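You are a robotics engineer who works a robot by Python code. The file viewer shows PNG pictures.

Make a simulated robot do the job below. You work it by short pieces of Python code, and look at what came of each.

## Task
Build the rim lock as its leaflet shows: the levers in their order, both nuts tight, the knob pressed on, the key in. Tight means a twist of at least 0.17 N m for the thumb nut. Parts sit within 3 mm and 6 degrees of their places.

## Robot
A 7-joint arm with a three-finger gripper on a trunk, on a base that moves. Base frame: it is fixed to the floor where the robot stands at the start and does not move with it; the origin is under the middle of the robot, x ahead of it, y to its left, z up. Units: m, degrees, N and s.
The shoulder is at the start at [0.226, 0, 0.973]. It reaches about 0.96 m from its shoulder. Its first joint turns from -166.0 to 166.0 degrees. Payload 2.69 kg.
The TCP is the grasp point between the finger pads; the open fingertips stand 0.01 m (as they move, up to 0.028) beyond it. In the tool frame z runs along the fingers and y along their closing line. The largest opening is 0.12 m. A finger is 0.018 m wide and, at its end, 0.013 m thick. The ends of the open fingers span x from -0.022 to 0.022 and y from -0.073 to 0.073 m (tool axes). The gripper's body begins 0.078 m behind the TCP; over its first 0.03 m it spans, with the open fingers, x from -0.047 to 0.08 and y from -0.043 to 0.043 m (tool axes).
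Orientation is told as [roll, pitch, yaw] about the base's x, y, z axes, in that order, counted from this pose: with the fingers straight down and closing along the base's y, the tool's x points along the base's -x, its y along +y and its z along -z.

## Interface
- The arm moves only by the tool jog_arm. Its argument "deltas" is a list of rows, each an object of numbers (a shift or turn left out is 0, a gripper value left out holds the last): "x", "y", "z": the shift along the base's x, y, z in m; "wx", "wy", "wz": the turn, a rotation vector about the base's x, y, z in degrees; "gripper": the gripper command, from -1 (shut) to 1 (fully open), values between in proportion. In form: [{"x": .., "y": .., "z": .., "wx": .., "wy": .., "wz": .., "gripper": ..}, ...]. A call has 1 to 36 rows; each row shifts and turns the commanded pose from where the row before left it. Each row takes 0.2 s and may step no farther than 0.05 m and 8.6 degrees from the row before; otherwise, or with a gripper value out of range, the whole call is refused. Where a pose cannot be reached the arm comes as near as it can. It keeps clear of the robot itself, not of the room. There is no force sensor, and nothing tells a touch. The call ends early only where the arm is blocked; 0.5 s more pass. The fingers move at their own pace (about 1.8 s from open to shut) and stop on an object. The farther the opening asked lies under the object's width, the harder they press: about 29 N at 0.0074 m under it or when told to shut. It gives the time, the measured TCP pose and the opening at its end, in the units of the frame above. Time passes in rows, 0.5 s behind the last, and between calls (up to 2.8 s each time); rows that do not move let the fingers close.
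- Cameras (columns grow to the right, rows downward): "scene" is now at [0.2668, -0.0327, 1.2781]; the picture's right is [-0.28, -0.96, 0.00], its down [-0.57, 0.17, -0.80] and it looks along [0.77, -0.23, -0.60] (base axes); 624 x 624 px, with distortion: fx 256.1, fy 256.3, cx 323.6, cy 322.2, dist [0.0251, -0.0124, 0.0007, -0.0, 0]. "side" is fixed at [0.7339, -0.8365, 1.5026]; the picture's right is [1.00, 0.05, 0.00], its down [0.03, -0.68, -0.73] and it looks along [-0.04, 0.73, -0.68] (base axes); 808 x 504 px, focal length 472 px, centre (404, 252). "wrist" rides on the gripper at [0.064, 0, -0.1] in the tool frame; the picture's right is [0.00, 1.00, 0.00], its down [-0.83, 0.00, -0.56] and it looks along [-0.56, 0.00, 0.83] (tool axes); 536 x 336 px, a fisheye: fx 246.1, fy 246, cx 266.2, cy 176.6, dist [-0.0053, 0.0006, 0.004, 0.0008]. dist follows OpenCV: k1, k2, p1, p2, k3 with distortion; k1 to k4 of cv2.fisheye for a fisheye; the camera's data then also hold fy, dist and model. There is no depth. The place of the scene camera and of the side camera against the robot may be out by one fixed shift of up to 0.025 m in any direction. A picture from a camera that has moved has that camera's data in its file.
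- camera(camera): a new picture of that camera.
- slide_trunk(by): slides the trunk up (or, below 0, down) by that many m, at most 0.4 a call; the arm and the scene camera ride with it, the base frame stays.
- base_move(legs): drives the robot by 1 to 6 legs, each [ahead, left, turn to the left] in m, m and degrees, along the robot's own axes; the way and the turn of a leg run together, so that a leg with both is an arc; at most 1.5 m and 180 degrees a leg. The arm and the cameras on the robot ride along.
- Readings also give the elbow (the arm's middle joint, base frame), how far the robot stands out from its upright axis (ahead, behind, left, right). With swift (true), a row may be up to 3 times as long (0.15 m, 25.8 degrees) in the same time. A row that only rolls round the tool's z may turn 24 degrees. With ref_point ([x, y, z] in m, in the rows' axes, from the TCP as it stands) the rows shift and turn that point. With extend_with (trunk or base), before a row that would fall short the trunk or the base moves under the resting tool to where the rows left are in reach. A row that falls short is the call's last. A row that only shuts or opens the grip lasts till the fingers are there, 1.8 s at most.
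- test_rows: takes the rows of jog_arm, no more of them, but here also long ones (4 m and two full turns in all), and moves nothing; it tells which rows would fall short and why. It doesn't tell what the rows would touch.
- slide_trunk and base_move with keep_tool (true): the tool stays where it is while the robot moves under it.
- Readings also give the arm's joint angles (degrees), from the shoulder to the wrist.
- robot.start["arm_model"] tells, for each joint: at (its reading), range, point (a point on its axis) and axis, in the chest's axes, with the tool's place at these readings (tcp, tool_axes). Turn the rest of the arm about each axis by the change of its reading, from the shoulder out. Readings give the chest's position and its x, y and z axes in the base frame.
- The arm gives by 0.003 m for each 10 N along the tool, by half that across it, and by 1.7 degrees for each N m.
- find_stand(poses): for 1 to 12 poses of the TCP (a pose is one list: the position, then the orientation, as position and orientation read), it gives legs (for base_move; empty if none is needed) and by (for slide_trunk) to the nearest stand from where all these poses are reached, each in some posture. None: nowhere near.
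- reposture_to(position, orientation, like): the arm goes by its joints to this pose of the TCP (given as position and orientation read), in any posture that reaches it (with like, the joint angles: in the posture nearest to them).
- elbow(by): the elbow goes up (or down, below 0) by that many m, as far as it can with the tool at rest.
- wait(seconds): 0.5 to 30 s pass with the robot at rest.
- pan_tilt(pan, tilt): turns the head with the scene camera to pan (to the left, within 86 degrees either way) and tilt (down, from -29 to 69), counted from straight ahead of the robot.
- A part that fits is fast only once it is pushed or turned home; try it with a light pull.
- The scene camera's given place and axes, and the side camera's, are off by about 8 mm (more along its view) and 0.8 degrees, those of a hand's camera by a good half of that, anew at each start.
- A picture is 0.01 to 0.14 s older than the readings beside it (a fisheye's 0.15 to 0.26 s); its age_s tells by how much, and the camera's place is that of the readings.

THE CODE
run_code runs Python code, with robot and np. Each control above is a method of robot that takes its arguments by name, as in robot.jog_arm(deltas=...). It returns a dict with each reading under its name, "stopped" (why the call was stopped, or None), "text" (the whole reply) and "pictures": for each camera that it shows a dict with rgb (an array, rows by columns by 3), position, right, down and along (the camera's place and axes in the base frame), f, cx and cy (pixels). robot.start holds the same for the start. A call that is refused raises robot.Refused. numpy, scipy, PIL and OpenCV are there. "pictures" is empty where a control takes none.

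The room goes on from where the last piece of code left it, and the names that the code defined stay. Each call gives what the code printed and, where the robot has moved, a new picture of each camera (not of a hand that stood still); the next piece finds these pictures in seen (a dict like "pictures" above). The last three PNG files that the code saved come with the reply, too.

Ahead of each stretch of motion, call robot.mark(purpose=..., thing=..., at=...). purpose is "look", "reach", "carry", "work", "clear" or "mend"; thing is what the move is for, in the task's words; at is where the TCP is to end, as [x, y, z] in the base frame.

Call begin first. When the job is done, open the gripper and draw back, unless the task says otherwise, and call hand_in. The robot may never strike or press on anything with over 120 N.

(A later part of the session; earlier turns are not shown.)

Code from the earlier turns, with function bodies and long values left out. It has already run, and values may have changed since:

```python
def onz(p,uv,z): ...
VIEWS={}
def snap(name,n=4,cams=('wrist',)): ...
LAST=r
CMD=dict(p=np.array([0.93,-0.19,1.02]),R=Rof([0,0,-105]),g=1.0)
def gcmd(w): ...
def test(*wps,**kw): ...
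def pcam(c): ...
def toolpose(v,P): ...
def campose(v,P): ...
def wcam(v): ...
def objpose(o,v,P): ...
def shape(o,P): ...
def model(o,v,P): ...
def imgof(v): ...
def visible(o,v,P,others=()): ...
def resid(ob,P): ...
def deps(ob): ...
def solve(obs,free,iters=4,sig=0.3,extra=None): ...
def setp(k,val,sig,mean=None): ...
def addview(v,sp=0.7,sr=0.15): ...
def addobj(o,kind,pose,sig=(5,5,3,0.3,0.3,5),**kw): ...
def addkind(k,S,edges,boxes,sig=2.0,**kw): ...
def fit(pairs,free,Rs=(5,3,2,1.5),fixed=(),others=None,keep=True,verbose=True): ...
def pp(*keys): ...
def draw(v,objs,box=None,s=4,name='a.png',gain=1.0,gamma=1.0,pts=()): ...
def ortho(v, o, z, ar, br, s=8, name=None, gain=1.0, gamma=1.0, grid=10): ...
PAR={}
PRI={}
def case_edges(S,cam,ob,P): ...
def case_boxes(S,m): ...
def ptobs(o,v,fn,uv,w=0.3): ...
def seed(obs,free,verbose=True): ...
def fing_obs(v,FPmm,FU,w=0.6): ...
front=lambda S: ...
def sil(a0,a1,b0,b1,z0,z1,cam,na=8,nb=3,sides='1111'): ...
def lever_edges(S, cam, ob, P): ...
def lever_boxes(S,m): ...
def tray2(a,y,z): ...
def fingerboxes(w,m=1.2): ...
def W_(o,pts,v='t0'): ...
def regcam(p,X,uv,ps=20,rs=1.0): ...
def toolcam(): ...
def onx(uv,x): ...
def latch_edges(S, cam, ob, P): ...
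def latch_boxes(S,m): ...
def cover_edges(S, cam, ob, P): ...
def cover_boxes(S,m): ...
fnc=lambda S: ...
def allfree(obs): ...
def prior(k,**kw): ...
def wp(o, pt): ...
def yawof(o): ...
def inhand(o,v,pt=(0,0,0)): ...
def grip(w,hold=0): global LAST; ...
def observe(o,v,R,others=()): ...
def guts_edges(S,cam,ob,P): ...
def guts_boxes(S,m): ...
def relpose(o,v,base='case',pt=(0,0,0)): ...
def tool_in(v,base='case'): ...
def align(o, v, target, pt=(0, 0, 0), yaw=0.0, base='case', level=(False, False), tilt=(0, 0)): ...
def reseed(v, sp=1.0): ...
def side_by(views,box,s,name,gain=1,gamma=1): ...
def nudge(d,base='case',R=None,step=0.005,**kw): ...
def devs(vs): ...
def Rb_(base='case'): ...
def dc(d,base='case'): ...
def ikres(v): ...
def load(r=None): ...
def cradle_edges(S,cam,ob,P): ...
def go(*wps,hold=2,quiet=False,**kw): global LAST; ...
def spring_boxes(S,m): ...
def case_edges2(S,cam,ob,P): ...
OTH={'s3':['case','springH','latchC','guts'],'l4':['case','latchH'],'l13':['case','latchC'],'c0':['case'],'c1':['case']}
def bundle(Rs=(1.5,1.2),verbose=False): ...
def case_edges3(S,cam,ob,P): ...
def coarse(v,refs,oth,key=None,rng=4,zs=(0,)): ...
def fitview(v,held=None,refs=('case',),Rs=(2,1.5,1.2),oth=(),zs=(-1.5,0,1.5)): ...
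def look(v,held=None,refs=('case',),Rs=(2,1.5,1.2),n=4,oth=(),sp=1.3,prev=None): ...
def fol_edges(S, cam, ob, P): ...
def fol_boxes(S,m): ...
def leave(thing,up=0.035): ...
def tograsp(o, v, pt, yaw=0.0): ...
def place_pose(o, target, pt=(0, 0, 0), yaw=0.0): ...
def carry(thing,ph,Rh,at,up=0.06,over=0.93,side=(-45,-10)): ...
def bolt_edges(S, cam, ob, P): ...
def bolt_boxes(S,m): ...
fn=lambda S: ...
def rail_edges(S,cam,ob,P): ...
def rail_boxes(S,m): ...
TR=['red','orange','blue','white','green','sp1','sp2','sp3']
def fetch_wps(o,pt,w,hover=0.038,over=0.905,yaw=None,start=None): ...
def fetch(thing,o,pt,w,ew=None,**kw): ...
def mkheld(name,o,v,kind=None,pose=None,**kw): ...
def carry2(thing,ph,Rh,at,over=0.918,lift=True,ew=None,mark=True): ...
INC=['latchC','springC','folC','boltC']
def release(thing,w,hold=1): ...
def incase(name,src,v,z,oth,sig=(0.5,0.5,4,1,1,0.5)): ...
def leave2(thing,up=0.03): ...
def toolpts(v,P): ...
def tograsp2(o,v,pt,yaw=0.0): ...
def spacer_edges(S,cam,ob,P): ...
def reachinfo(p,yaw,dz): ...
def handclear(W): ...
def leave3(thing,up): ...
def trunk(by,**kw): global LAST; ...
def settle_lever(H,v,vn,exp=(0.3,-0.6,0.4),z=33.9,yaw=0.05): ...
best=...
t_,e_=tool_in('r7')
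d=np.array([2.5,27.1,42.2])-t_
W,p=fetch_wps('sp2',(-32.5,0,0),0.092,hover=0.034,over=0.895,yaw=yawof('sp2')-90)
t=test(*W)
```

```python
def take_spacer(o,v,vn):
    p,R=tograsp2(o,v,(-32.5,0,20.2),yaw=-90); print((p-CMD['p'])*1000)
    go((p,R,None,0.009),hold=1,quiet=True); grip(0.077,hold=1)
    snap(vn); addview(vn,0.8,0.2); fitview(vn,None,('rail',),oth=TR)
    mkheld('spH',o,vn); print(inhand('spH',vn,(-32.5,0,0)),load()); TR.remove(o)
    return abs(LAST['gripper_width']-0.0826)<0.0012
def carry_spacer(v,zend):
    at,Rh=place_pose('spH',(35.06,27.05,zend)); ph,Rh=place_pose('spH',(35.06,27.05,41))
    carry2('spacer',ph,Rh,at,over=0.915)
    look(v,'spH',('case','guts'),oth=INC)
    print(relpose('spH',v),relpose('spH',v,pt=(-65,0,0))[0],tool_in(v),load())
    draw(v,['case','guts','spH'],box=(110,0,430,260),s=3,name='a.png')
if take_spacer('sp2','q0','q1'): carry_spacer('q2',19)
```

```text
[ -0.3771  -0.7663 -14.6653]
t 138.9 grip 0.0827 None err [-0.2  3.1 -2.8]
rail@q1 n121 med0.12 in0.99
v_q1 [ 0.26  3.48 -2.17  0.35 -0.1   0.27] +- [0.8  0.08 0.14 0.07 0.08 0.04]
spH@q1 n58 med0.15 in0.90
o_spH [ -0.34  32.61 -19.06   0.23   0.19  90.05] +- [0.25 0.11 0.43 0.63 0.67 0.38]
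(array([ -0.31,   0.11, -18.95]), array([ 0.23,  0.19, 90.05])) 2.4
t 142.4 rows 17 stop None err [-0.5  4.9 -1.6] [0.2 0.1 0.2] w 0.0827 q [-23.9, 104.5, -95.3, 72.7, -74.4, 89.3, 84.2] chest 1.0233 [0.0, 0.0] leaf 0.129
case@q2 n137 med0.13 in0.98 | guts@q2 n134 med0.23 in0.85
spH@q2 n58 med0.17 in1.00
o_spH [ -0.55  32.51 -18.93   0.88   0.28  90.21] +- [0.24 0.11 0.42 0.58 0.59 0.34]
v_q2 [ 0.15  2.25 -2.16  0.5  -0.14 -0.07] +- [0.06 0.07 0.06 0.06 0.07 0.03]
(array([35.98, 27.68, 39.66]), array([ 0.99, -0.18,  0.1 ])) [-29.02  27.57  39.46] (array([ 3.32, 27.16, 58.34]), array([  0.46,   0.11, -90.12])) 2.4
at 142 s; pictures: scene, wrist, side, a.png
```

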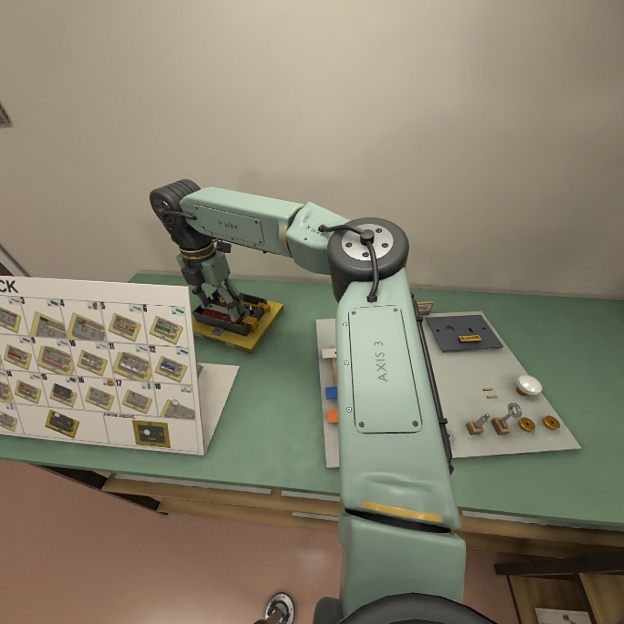

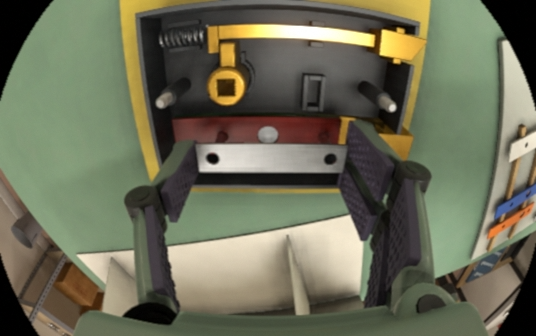

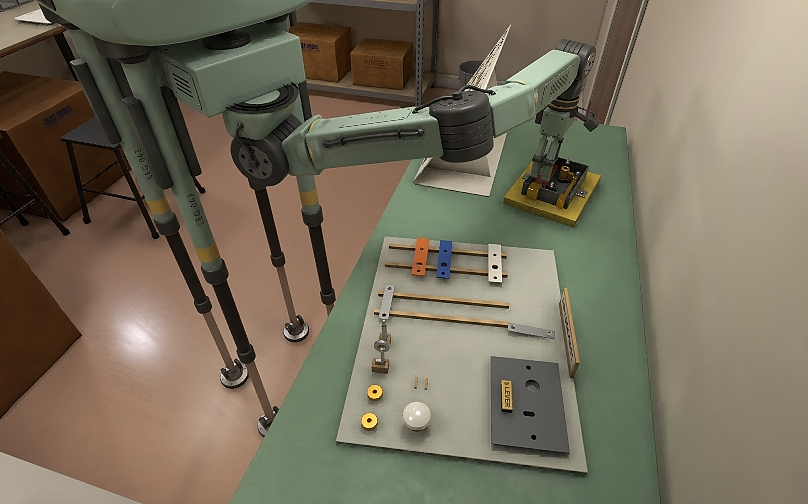

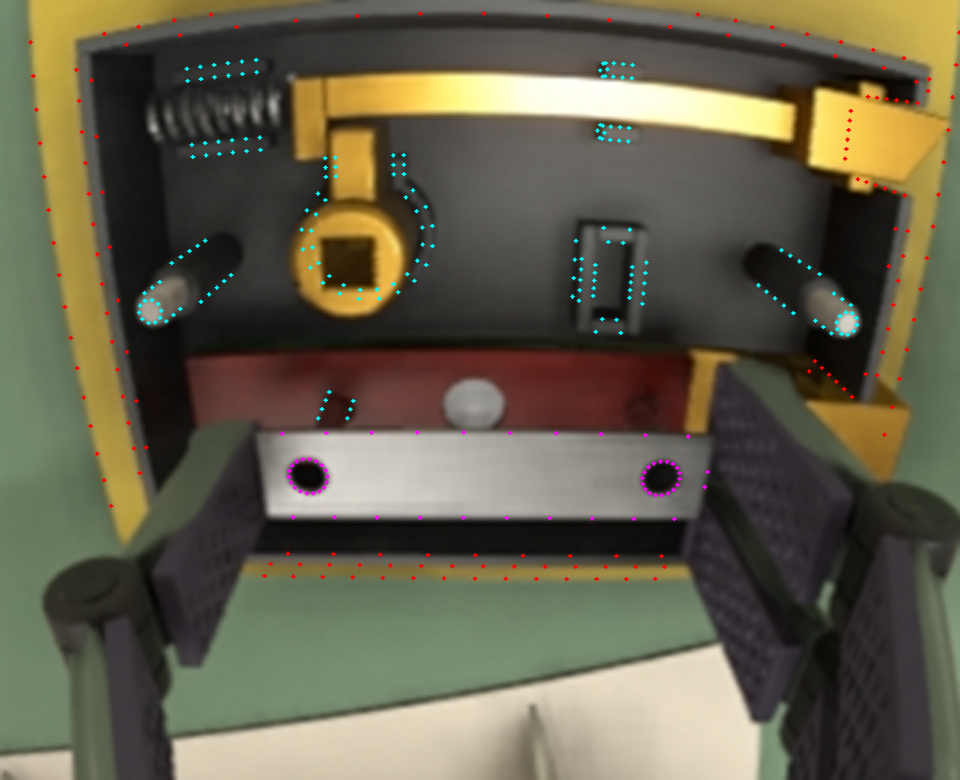

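```python
def thread_spacer(v,vn,zlev,exp=(0.3,-0.8,0.2)):
    zend=zlev+25.3+inhand('spH',v,(-32.5,0,0))[0][2]+1.2
    p,R=align('spH',v,(35.06,27.0,zend),yaw=0.0); p=p-np.array(exp)/1000; d=p-CMD['p']; print(zend,d*1000)
    go((CMD['p']+[d[0],d[1],-0.005],R,None,0.006),(p,None,None,0.004))
    look(vn,'spH',('case','guts'),oth=INC,sp=0.8)
    print(relpose('spH',vn),relpose('spH',vn,pt=(-65,0,0))[0],inhand('spH',vn,(-32.5,0,0)),tool_in(vn),load())
    draw(vn,['spH'],box=(150,100,400,220),s=4,name='b.png',gamma=0.7)
thread_spacer('q2','q3',12.4)
```

```text
20.12 [ -0.2     -0.2856 -19.7456]
t 143.9 rows 7 stop None err [-0.2  1.9 -2.6] [ 0.1  0.  -0. ] w 0.0827 q [-23.5, 103.2, -96.4, 73.7, -75.5, 87.6, 84.9] chest 1.0233 [0.0, 0.0002] leaf 0.129
case@q3 n116 med0.11 in0.96 | guts@q3 n140 med0.22 in0.85
spH@q3 n53 med0.17 in0.91
o_spH [ -0.56  32.6  -19.03   1.57   0.44  90.35] +- [0.25 0.12 0.45 0.61 0.61 0.34]
v_q3 [ 0.52  0.61 -2.32  0.33 -0.09 -0.31] +- [0.04 0.05 0.05 0.05 0.06 0.03]
(array([34.39, 26.39, 19.56]), array([ 1.63,  0.16, -0.1 ])) [-30.61  26.5   19.74] (array([ -0.36,   0.1 , -18.78]), array([ 1.57,  0.44, 90.35])) (array([ 1.7 , 26.07, 38.43]), array([  0.28,   0.06, -90.45])) 2.4
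at 144 s; pictures: scene, wrist, side, b.png
```

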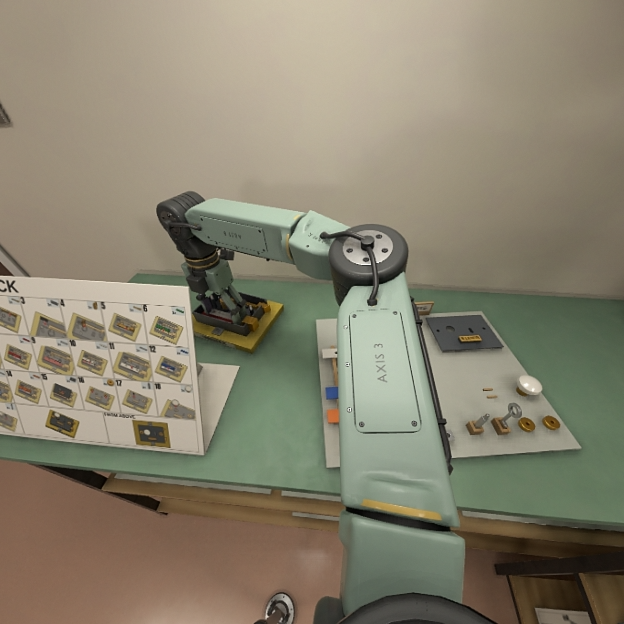

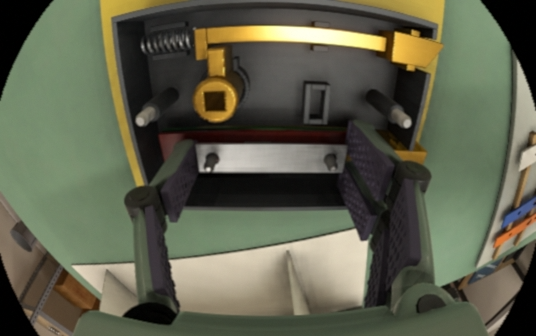

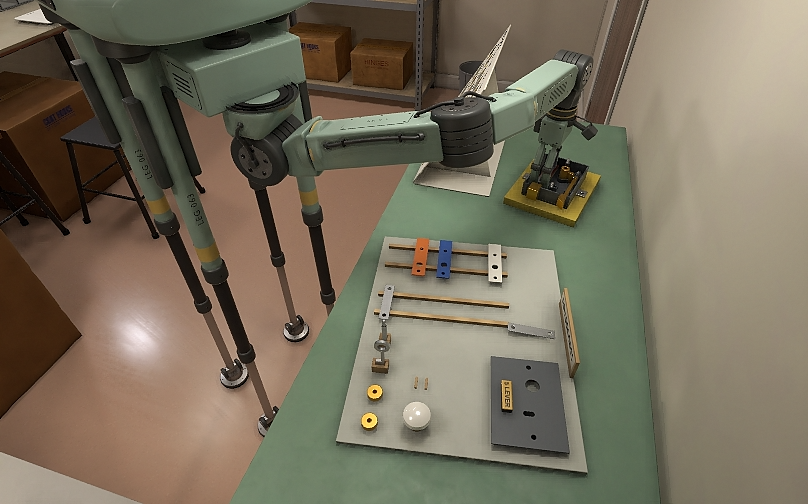

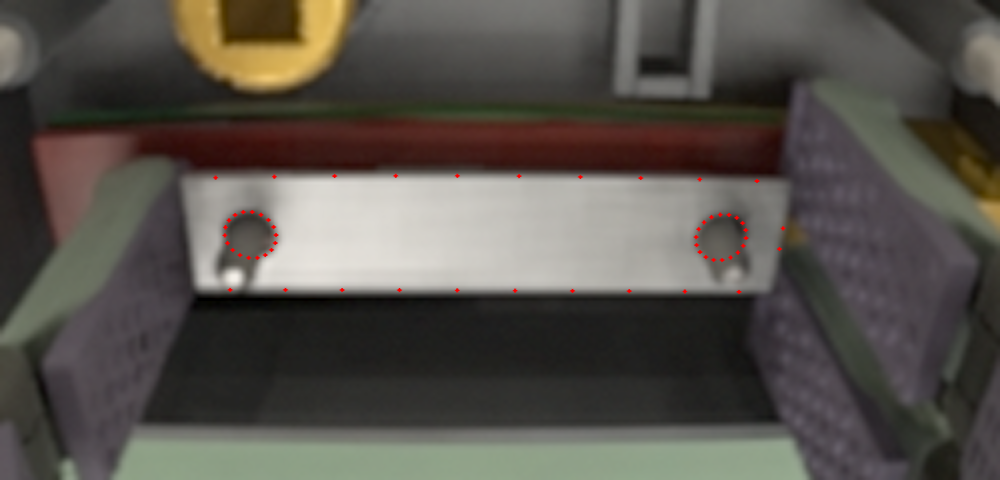

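```python
release('spacer',0.086)
incase('sp2C','spH','q4',14.0,INC,sig=(0.5,0.5,4,5,1,0.5))
draw('q4',['sp2C','redC'],box=(150,100,400,220),s=4,name='a.png',gamma=0.7)
```

```text
t 144.6 grip 0.0862 None err [-1.8  1.  -3.1]
case@q4 n117 med0.11 in0.99 | guts@q4 n146 med0.25 in0.84
v_q4 [ 0.74 -1.47 -2.83  0.46 -0.32 -0.36] +- [0.04 0.05 0.05 0.05 0.06 0.03]
sp2C@q4 n57 med0.09 in0.96
o_sp2C [34.5  26.48 13.83  0.56  0.27  0.24] +- [0.1  0.19 0.35 0.7  0.51 0.27]
[34.5  26.48 13.83] [-30.5   26.2   14.14] (array([-0.01, 24.87, 37.92]), array([  0.51,  -0.07, -90.51])) 2.4
at 145 s; pictures: scene, wrist, side, a.png
```

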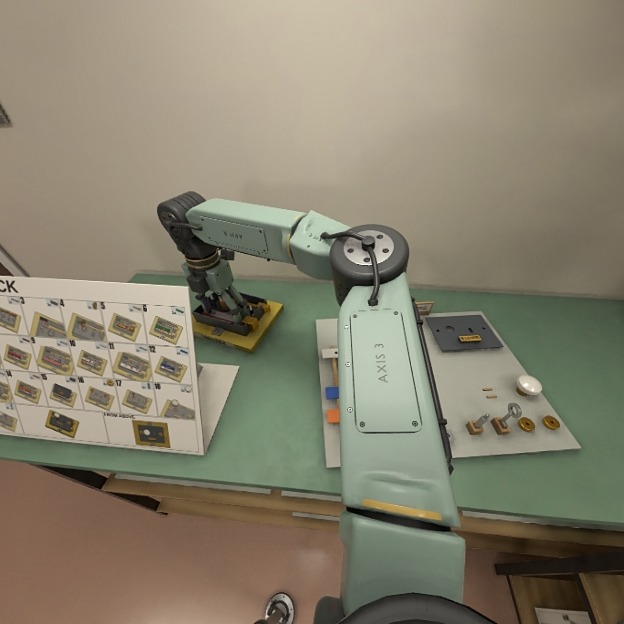

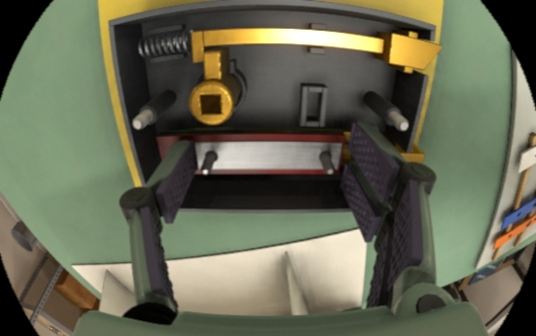

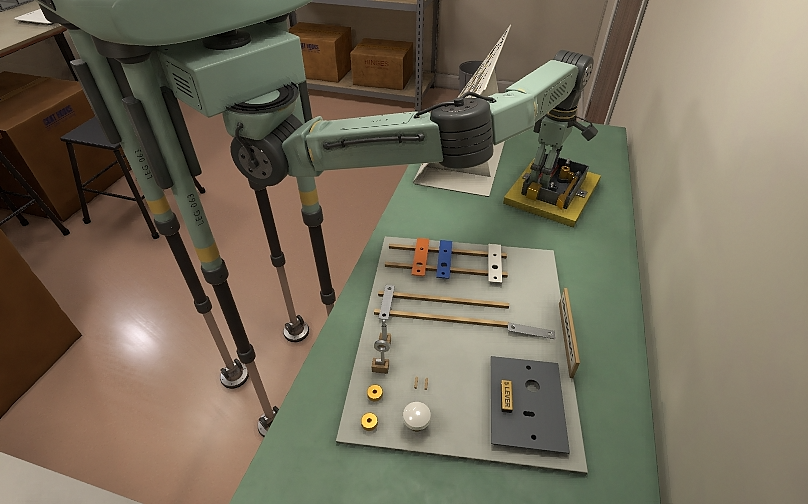

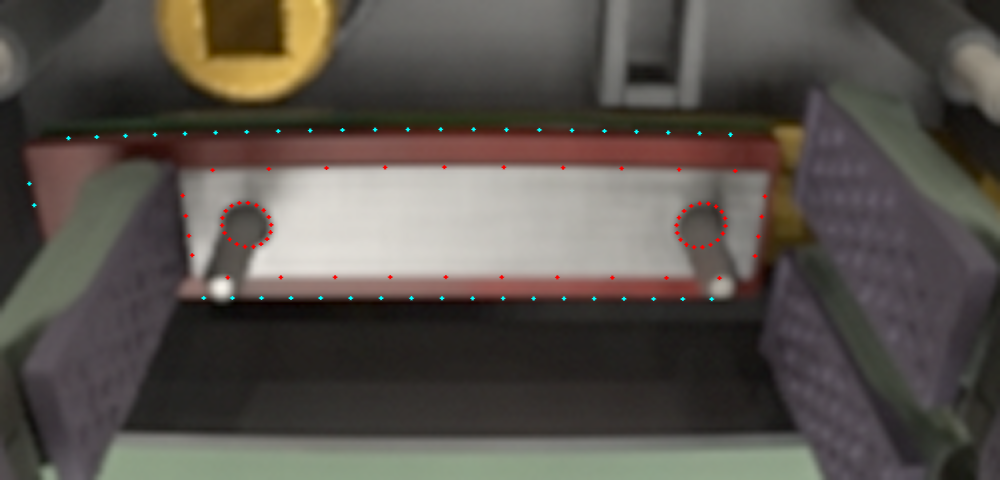

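```python
INC.append('sp2C')
def leave4(thing,up,d=(0,0)):
    s=dc((d[0],d[1],0)); robot.mark(purpose='clear',thing=thing,at=[float(v) for v in CMD['p']+s+[0,0,up]])
    go((CMD['p']+s+[0,0,0.004],None,None,0.008),(CMD['p']+s+[0,0,up],None,None,0.02),ease=False,hold=0,quiet=True)
leave4('spacer',0.044,(1.8,1.2))
def fetch_lever(name,v,refs):
    W,p=fetch_wps(name,(-33,0,0),0.034,over=0.895); print(handclear(W)); t=test(*W)
    assert 'every row' in t['text']
    fetch(name+' lever',name,(-33,0,0),0.034,over=0.895)
    look(v,None,refs,oth=TR,sp=1.5)
    fit([(name,v)],['o_'+name],Rs=(3,2,1.2),others=OTH); pp('o_'+name)
    print(tool_in(v,name),tool_in(v,'rail'),load())
    draw(v,['rail',name],box=(110,0,430,300),s=3,name='a.png')
fetch_lever('white','w0',('rail','blue'))
```

```text
(array([0.183, 0.159]), 20)
every row is in reach
t 150.1 rows 22 stop None err [-0.4  0.4 -2. ] [ 0.1 -0.4 -0. ] w 0.0339 q [28.9, 95.0, -82.7, 115.0, -82.5, 94.2, -39.6] chest 1.0226 [0.0, 0.0001] leaf 0.273
rail@w0 n196 med0.10 in1.00 | blue@w0 n69 med0.21 in0.90
v_w0 [-0.87  0.89 -1.52  0.21 -0.02 -0.01] +- [0.12 0.07 0.14 0.05 0.05 0.04]
white@w0 n86 med0.13 in0.94
o_white [ 902.94 -121.04  817.87   -0.      0.07   85.62] +- [0.04 0.07 0.15 0.15 0.12 0.07]
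(array([-34.35,   0.61,  37.86]), array([-0.  , -0.28,  0.01])) (array([ 83.83, -99.56,  41.04]), array([ 0.04, -0.24, -0.08])) 2.4
at 150 s; pictures: scene, wrist, side, a.png
```

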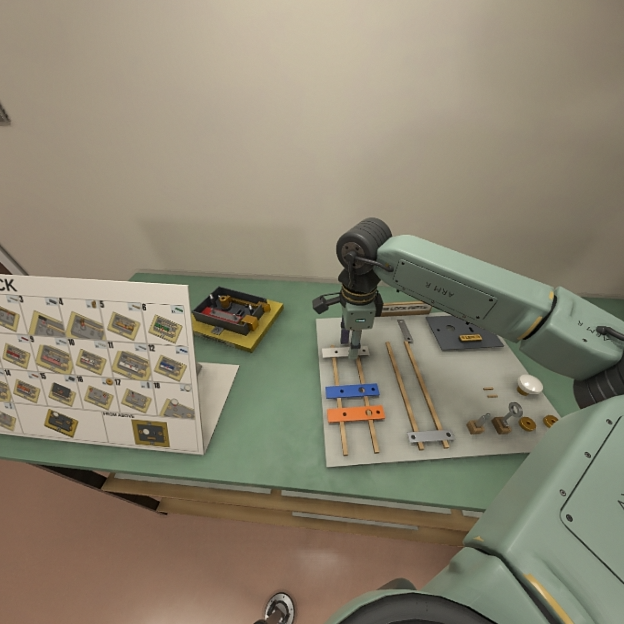

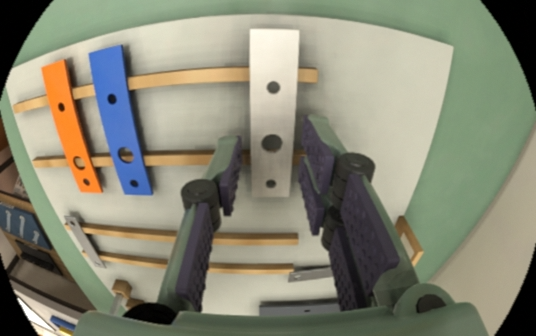

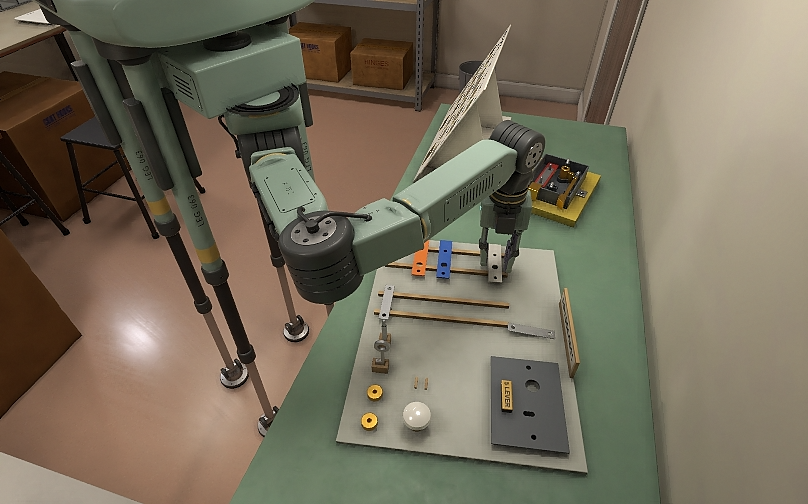

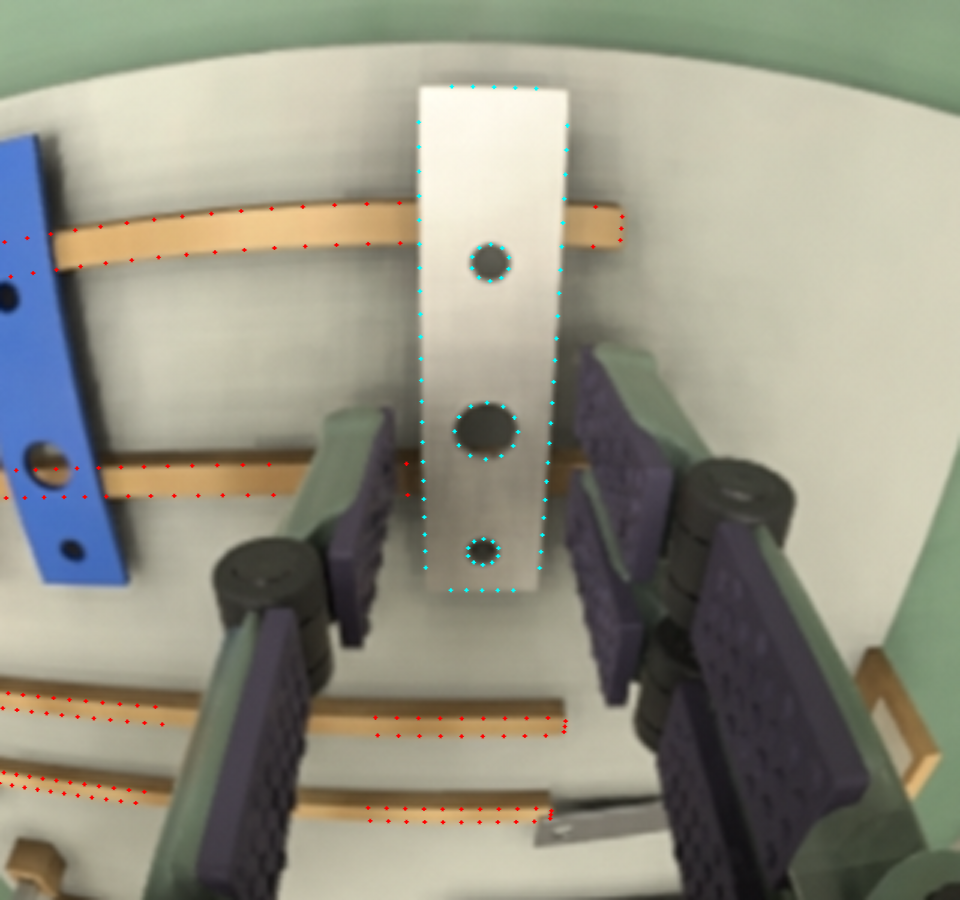

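```python
def take_lever(name,v,v1,v2):
    p,R=tograsp2(name,v,(-33,0,26.9)); print((p-CMD['p'])*1000)
    go((p,R,None,0.007),quiet=True)
    look(v1,None,('rail',name),oth=TR,sp=1.0); t_=tool_in(v1,name)[0]; zr=tool_in(v1,'rail')[0][2]; ld=load(); print(t_,zr,ld)
    dz=-(zr-30.6)/1000 if (zr>31.3 and ld<5) else (0.0007 if ld>9 else 0)
    if dz: go((CMD['p']+[0,0,dz],None,gcmd(0.021),0.005),hold=3)
    else: grip(0.021,hold=1)
    snap(v2); addview(v2,0.8,0.2); fitview(v2,None,('rail',),oth=TR)
    mkheld(name+'H',name,v2); print(tool_in(v2,'rail'),load()); TR.remove(name)
    PRI['o_'+name+'H'][0][2]=-27.8; PRI['o_'+name+'H'][1][2]=0.4
    draw(v2,[name+'H'],box=(190,20,350,220),s=4,name='b.png')
    return abs(LAST['gripper_width']-0.0259)<0.001
def carry_lever(name,v):
    H=name+'H'; at,Rh=place_pose(H,(35.06,27.05,33.7)); ph,Rh=place_pose(H,(35.06,27.05,40))
    carry2(name+' lever',ph,Rh,at,over=0.915)
    look(v,H,('case','guts'),oth=INC)
    print(relpose(H,v),relpose(H,v,pt=(-65,0,0))[0],tool_in(v),load())
    draw(v,['case','guts',H],box=(150,0,410,240),s=3,name='a.png')
if take_lever('white','w0','w1','w2'): carry_lever('white','w3')
```

```text
[  0.7086   1.2915 -10.9589]
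rail@w1 n187 med0.11 in0.98 | white@w1 n82 med0.14 in0.91
v_w1 [-0.97  1.82 -0.84 -0.05 -0.19 -0.11] +- [0.04 0.05 0.14 0.06 0.05 0.03]
[-32.08   0.17  27.58] 30.76 9.4
t 152.6 rows 4 stop None err [-0.4  3.1 -1.9] [-0.3  0.  -0.1] w 0.0262 q [28.2, 94.6, -84.0, 114.9, -83.4, 93.7, -39.0] chest 1.0226 [-0.0002, 0.0] leaf 0.269
rail@w2 n189 med0.10 in0.99
v_w2 [-0.09  2.91 -0.91 -0.11  0.15 -0.1 ] +- [0.16 0.08 0.22 0.08 0.06 0.04]
whiteH@w2 n70 med0.15 in0.91
o_whiteH [ 31.14   0.13 -27.82  -0.21   0.16   0.22] +- [0.08 0.04 0.26 0.92 0.27 0.08]
(array([  87.25, -100.78,   31.39]), array([ 0.19,  0.09, -0.19])) 7.1
t 155.5 rows 14 stop None err [-0.5  0.2 -2.6] [-0.1 -0.2  0.1] w 0.0262 q [-23.7, 101.2, -89.3, 72.6, -79.6, 94.0, -4.7] chest 1.0224 [0.0001, -0.0001] leaf 0.131
case@w3 n111 med0.11 in0.96 | guts@w3 n60 med0.17 in0.95
whiteH@w3 n73 med0.17 in0.92
o_whiteH [ 31.4    0.2  -27.23  -0.34   0.21   0.19] +- [0.08 0.05 0.25 0.86 0.24 0.07]
v_w3 [-1.37  1.07 -2.57 -0.1  -0.11  0.1 ] +- [0.09 0.1  0.1  0.09 0.07 0.05]
(array([34.38, 28.27, 38.4 ]), array([-0.51,  0.29,  0.07])) [-30.62  28.19  38.73] (array([ 3.02, 28.21, 65.68]), array([-0.16,  0.08, -0.12])) -0.0
at 156 s; pictures: scene, wrist, side, b.png, a.png
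```

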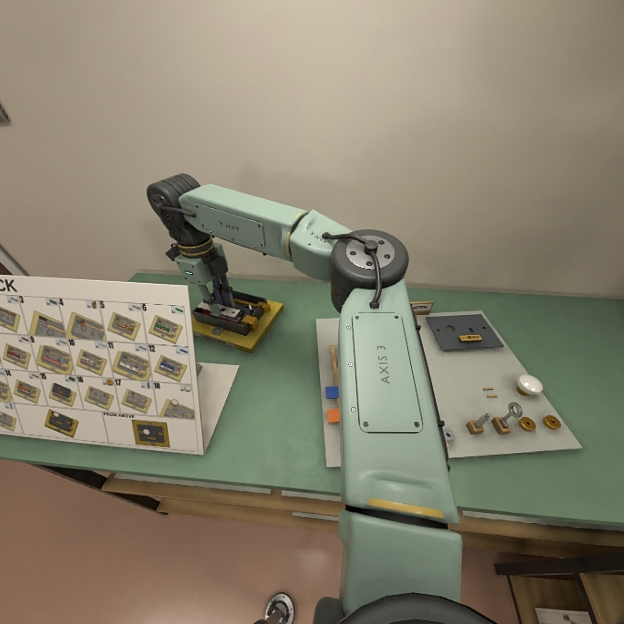

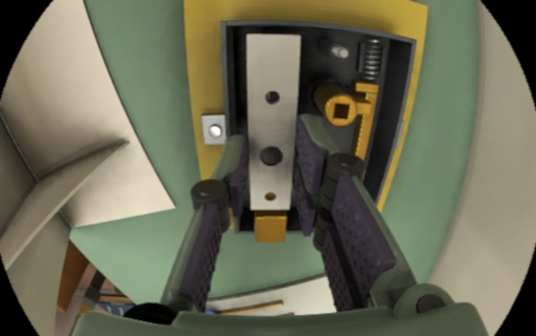

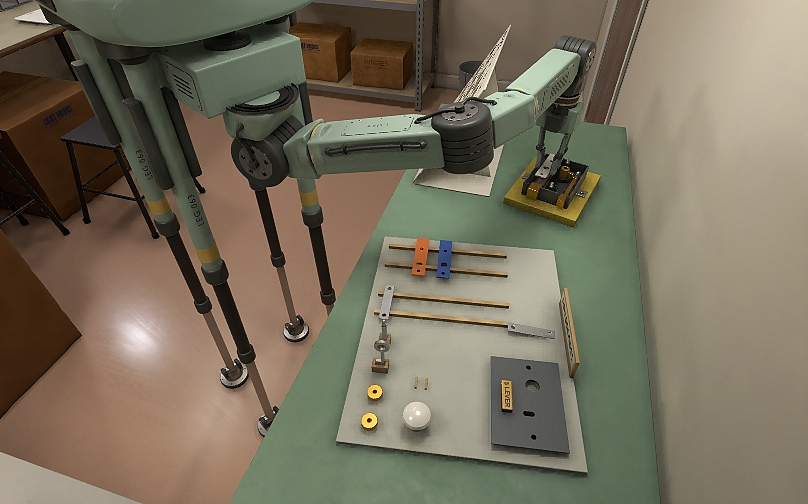

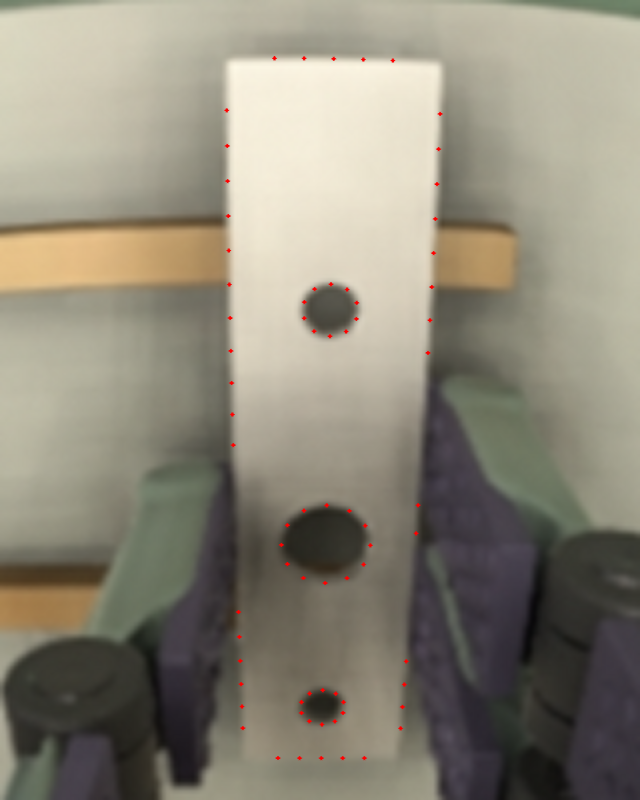

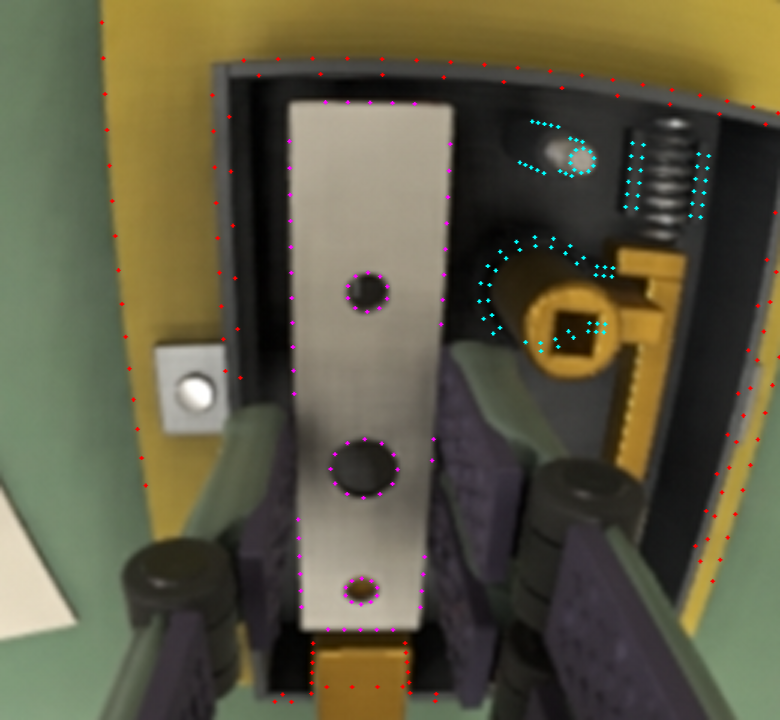

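```python
def spot(v,X,rad=3):
    cp,cR=campose(v,PAR); uv=pcam((W_('case',[X],v)-cp)@cR)[0]; im=VIEWS[v]['rgb'].astype(float)
    g=im.min(2); x0,y0=int(round(uv[0])),int(round(uv[1])); sub=g[y0-rad:y0+rad+1,x0-rad:x0+rad+1]
    w=np.clip(sub-(sub.max()*0.6+sub.min()*0.4),0,None); yy,xx=np.mgrid[y0-rad:y0+rad+1,x0-rad:x0+rad+1]
    u=np.array([(w*xx).sum(),(w*yy).sum()])/w.sum()
    t,R=objpose('case',v,PAR); p=wcam(v); Xw=onz(p,u,(t[2]+X[2])/1000)[0]*1000
    return (R.T@(Xw-t)).round(2)
for v in ('g7','r7','r8','p8','q4'): print(v,spot(v,(35.06,27.11,29.1)),spot(v,(-30,26.9,29.4)))
e=settle_lever('whiteH','w3','w4',exp=(0.3,0,0.3),z=33.6); print(e)
```

```text
g7 [34.99 27.08 29.06] [-28.86  27.07  29.42]
r7 [34.98 27.11 29.06] [-29.51  26.97  29.42]
r8 [34.99 27.1  29.06] [-29.37  27.04  29.42]
p8 [34.94 27.36 29.06] [-29.67  26.67  29.42]
q4 [35.04 27.3  29.06] [-29.99  26.78  29.42]
[ 1.0867  0.0091 -5.0992]
t 156.4 rows 4 stop None err [-0.9  0.5 -1.6] [-0.  -0.2  0.1] w 0.0262 q [-23.8, 100.9, -89.6, 72.4, -79.8, 93.7, -5.0] chest 1.0224 [0.0, 0.0] leaf 0.131
case@w4 n109 med0.10 in0.98 | guts@w4 n54 med0.16 in0.94
whiteH@w4 n73 med0.19 in0.96
o_whiteH [ 31.46   0.18 -27.16  -0.24   0.24   0.19] +- [0.09 0.05 0.25 0.85 0.23 0.07]
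v_w4 [-0.74  0.35 -1.81 -0.06 -0.05  0.08] +- [0.08 0.09 0.09 0.08 0.06 0.05]
[34.65 26.41 34.13] [-30.35  26.38  34.49] (array([ 3.23, 26.36, 61.34]), array([-0.1 ,  0.08, -0.16])) 2.4
0.811233628494284
at 156 s; pictures: scene, wrist, side, b.png
```

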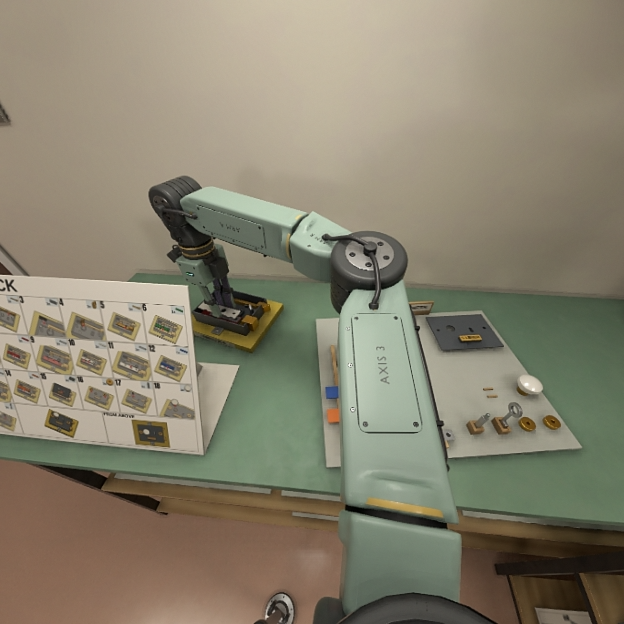

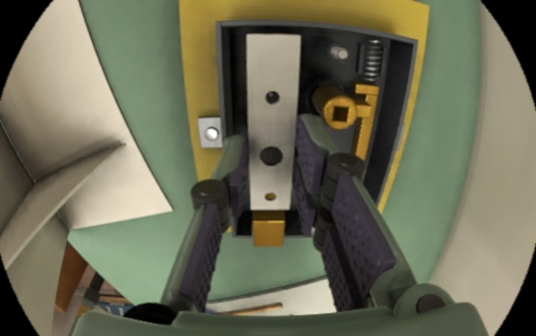

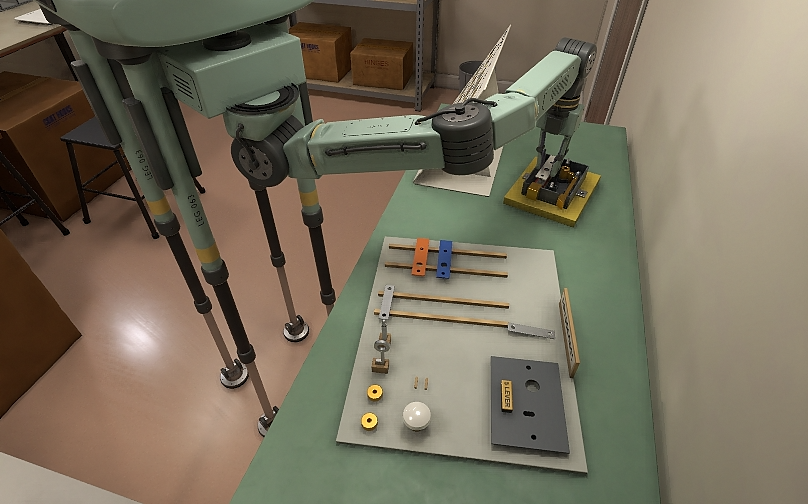

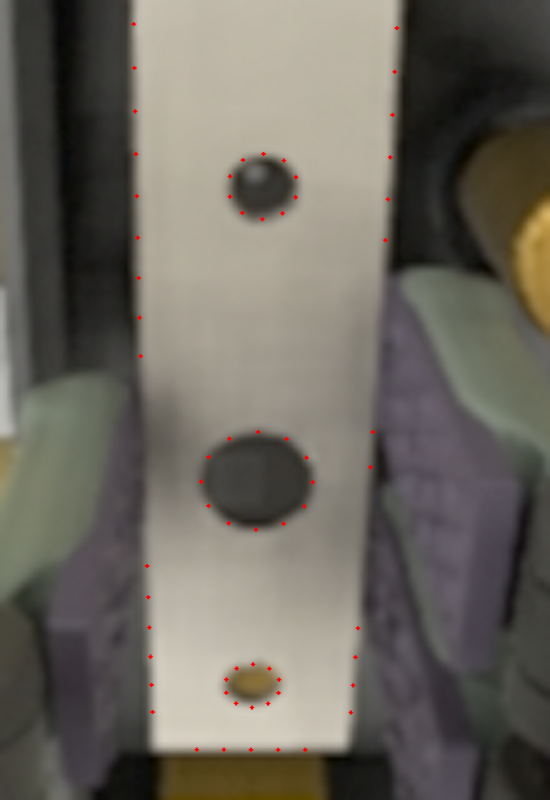

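```python
def recheck(H,vn):
    look(vn,H,('case','guts'),oth=INC,sp=0.8)
    a=relpose(H,vn)[0]; b=relpose(H,vn,pt=(-65,0,0))[0]; print(a,b,tool_in(vn),load())
    draw(vn,[H],box=(220,60,330,220),s=5,name='b.png',gamma=0.7)
    return max(np.hypot(a[0]-35.06,a[1]-27.11),np.hypot(b[0]+29.8,b[1]-26.95))
nudge((0.35,0.45,-0.1))
e=recheck('whiteH','w5'); print(e)
```

```text
t 157.1 rows 3 stop None err [-0.4  0.5 -2. ] [-0.1 -0.2  0.1] w 0.0262 q [-23.9, 100.8, -89.6, 72.3, -79.8, 93.7, -5.0] chest 1.0224 [0.0, 0.0] leaf 0.13
case@w5 n108 med0.09 in0.96 | guts@w5 n58 med0.17 in0.95
whiteH@w5 n73 med0.19 in0.90
o_whiteH [ 31.55   0.18 -27.14  -0.4    0.19   0.15] +- [0.09 0.05 0.25 0.88 0.26 0.07]
v_w5 [-0.27  1.06 -2.06 -0.08 -0.    0.13] +- [0.08 0.08 0.09 0.08 0.07 0.05]
[35.93 26.84 33.77] [-29.07  26.79  34.12] (array([ 4.44, 26.75, 60.98]), array([-0.06,  0.12, -0.11])) 2.4
0.910933587041336
at 157 s; pictures: scene, wrist, side, b.png
```

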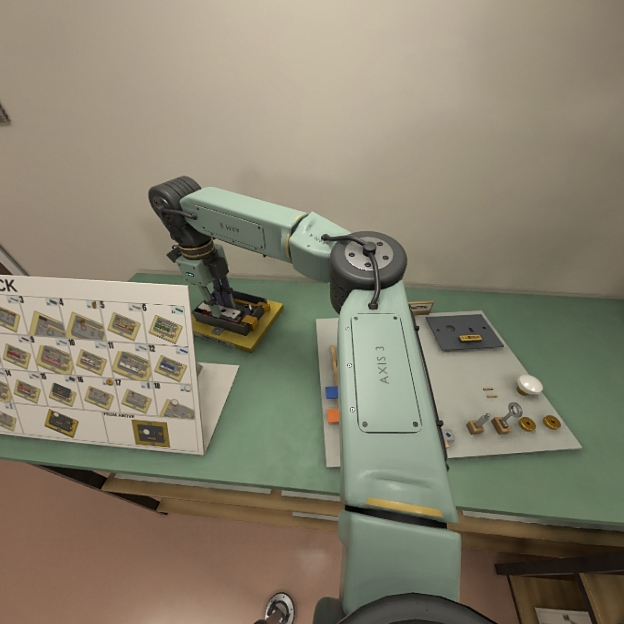

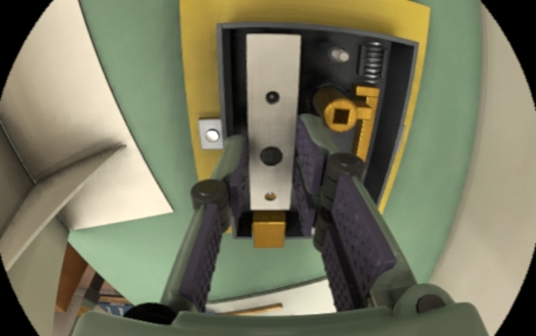

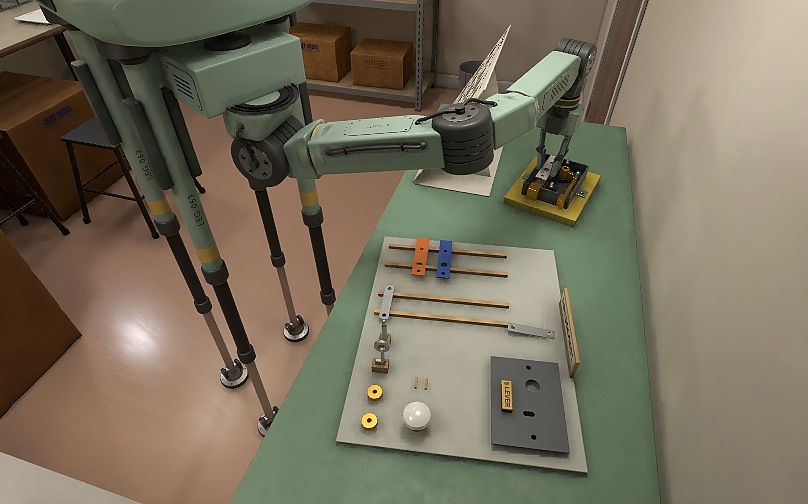

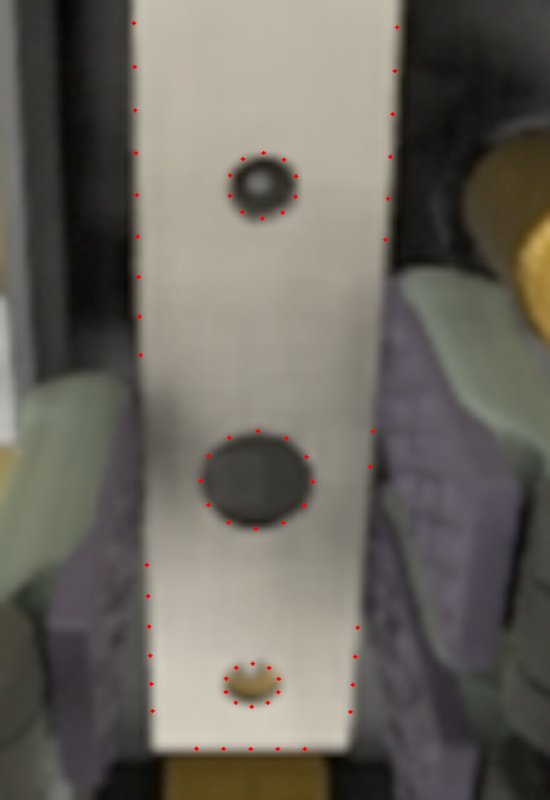

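```python
def lever_check(name,v,z):
    H=name+'H'; C=name+'C'
    incase(C,H,v,z,INC)
    for roll in (-14,14,0):
        setp('o_'+C,(35.06,27.05,z+(1.5 if roll else 0),roll,0,0),(0.5,0.5,4,10,3,0.5))
        fit([(C,v)],['o_'+C],Rs=(3,2,1.2),others={v:[]},keep=False); pp('o_'+C)
    draw(v,[C],box=(200,0,350,240),s=4,name='a.png',gamma=0.7)
release('white lever',0.0296)
lever_check('white','w6',17.0)
```

```text
t 157.7 grip 0.0296 None err [-0.4  1.2 -1.8]
case@w6 n110 med0.11 in0.97 | guts@w6 n70 med0.21 in0.86
v_w6 [-0.28  0.38 -2.19 -0.03 -0.06  0.09] +- [0.07 0.09 0.09 0.08 0.06 0.05]
whiteC@w6 n82 med0.18 in0.84
o_whiteC [35.17 27.38 20.96  0.42 -1.1   0.3 ] +- [0.09 0.05 0.37 0.97 0.38 0.08]
[35.17 27.38 20.96] [-29.82  27.04  19.71] (array([ 3.83, 26.43, 60.86]), array([-0.08,  0.04, -0.15])) 2.4
whiteC@w6 n83 med0.14 in0.93
o_whiteC [35.18 27.08 21.97  9.28 -1.77  0.42] +- [0.08 0.07 0.37 1.35 0.3  0.08]
whiteC@w6 n83 med0.14 in0.93
o_whiteC [35.19 27.04 22.06 10.2  -1.83  0.43] +- [0.08 0.07 0.38 1.25 0.3  0.08]
whiteC@w6 n83 med0.14 in0.93
o_whiteC [35.18 27.06 21.96  9.61 -1.77  0.42] +- [0.08 0.07 0.37 1.34 0.3  0.08]
at 158 s; pictures: scene, wrist, side, a.png
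```

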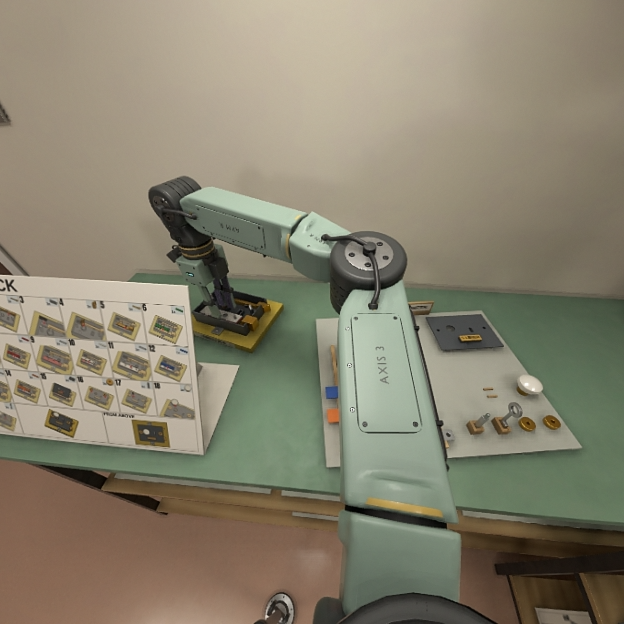

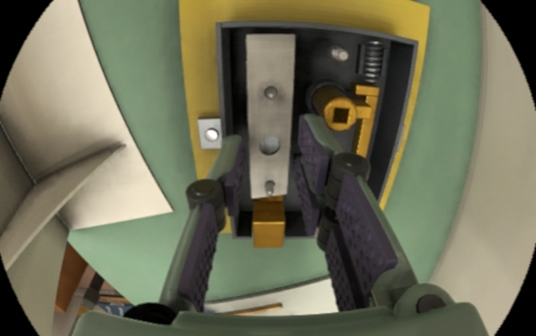

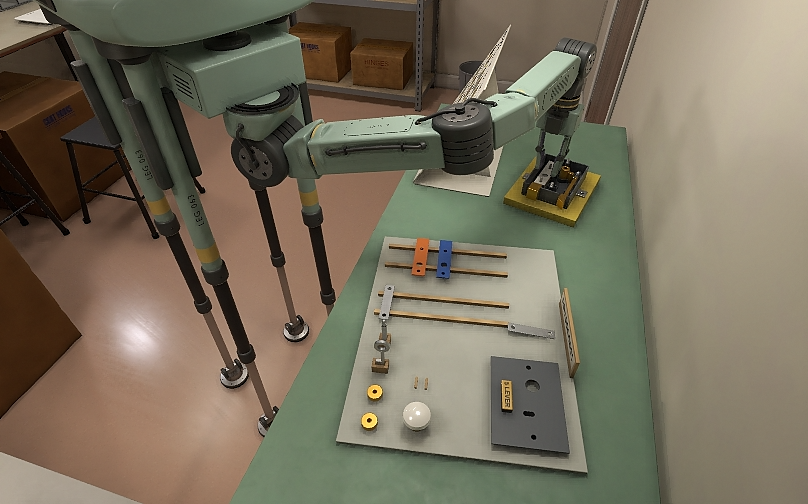

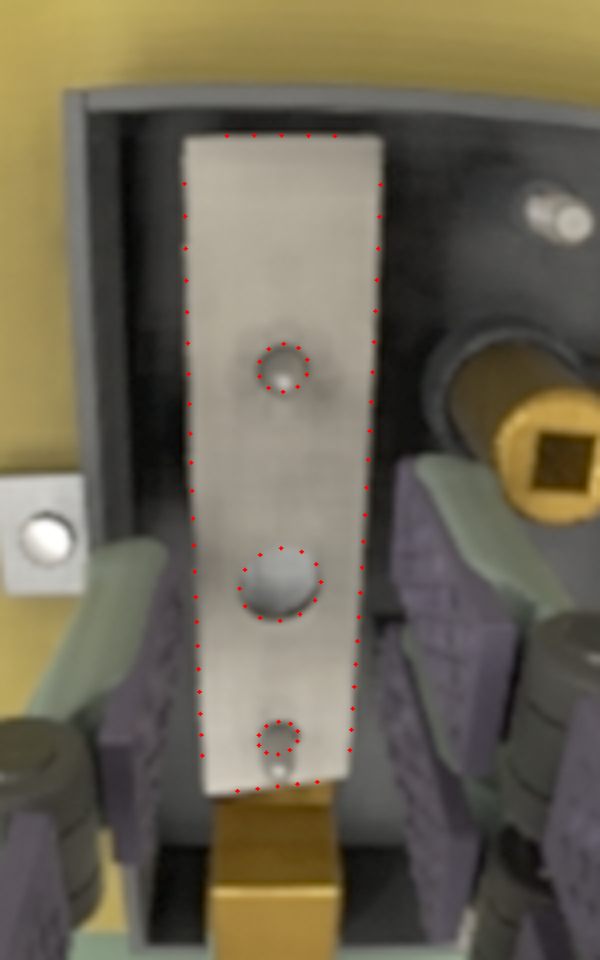

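```python
def press_lever(name,v,vn,z,purpose='mend'):
    C=name+'C'; t_,e_=tool_in(v); d=np.array([1.5,27.1,z+30.1-0.4])-t_
    robot.mark(purpose=purpose,thing=name+' lever',at=[float(x) for x in CMD['p']+dc(d)])
    go((CMD['p']+dc((d[0],d[1],0.3)),None,gcmd(0.015),0.005),(CMD['p']+dc((d[0],d[1],0.0)),None,None,0.005),(CMD['p']+dc(d),None,None,0.003))
    setp('o_'+C,(35.06,27.05,z,0,0,0),(0.5,0.5,4,10,3,0.5))
    look(vn,None,('case','guts'),oth=INC+[C],sp=0.8)
    fit([(C,vn)],['o_'+C],Rs=(3,2,1.2),others={vn:[]},keep=False); pp('o_'+C)
    print(tool_in(vn),load())
    draw(vn,[C],box=(200,0,350,230),s=4,name='a.png',gamma=0.7)
press_lever('white','w6','w7',17.0)
```

```text
t 159.6 rows 9 stop None err [-1.   1.  -1.7] [-0.  -0.1  0.1] w 0.0149 q [-23.3, 99.9, -90.3, 73.6, -80.5, 92.5, -4.5] chest 1.0224 [0.0, 0.0] leaf 0.13
case@w7 n115 med0.09 in0.97 | guts@w7 n74 med0.18 in0.93
v_w7 [-0.52  0.28 -1.99 -0.07 -0.03  0.08] +- [0.05 0.06 0.08 0.07 0.06 0.04]
whiteC@w7 n61 med0.12 in0.87
o_whiteC [35.1  26.82 17.9  -0.55 -0.16 -0.03] +- [0.08 0.05 0.33 1.72 0.29 0.09]
(array([ 1.3 , 27.26, 46.9 ]), array([-0.08,  0.09, -0.16])) 2.4
at 160 s; pictures: scene, wrist, side, a.png
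```

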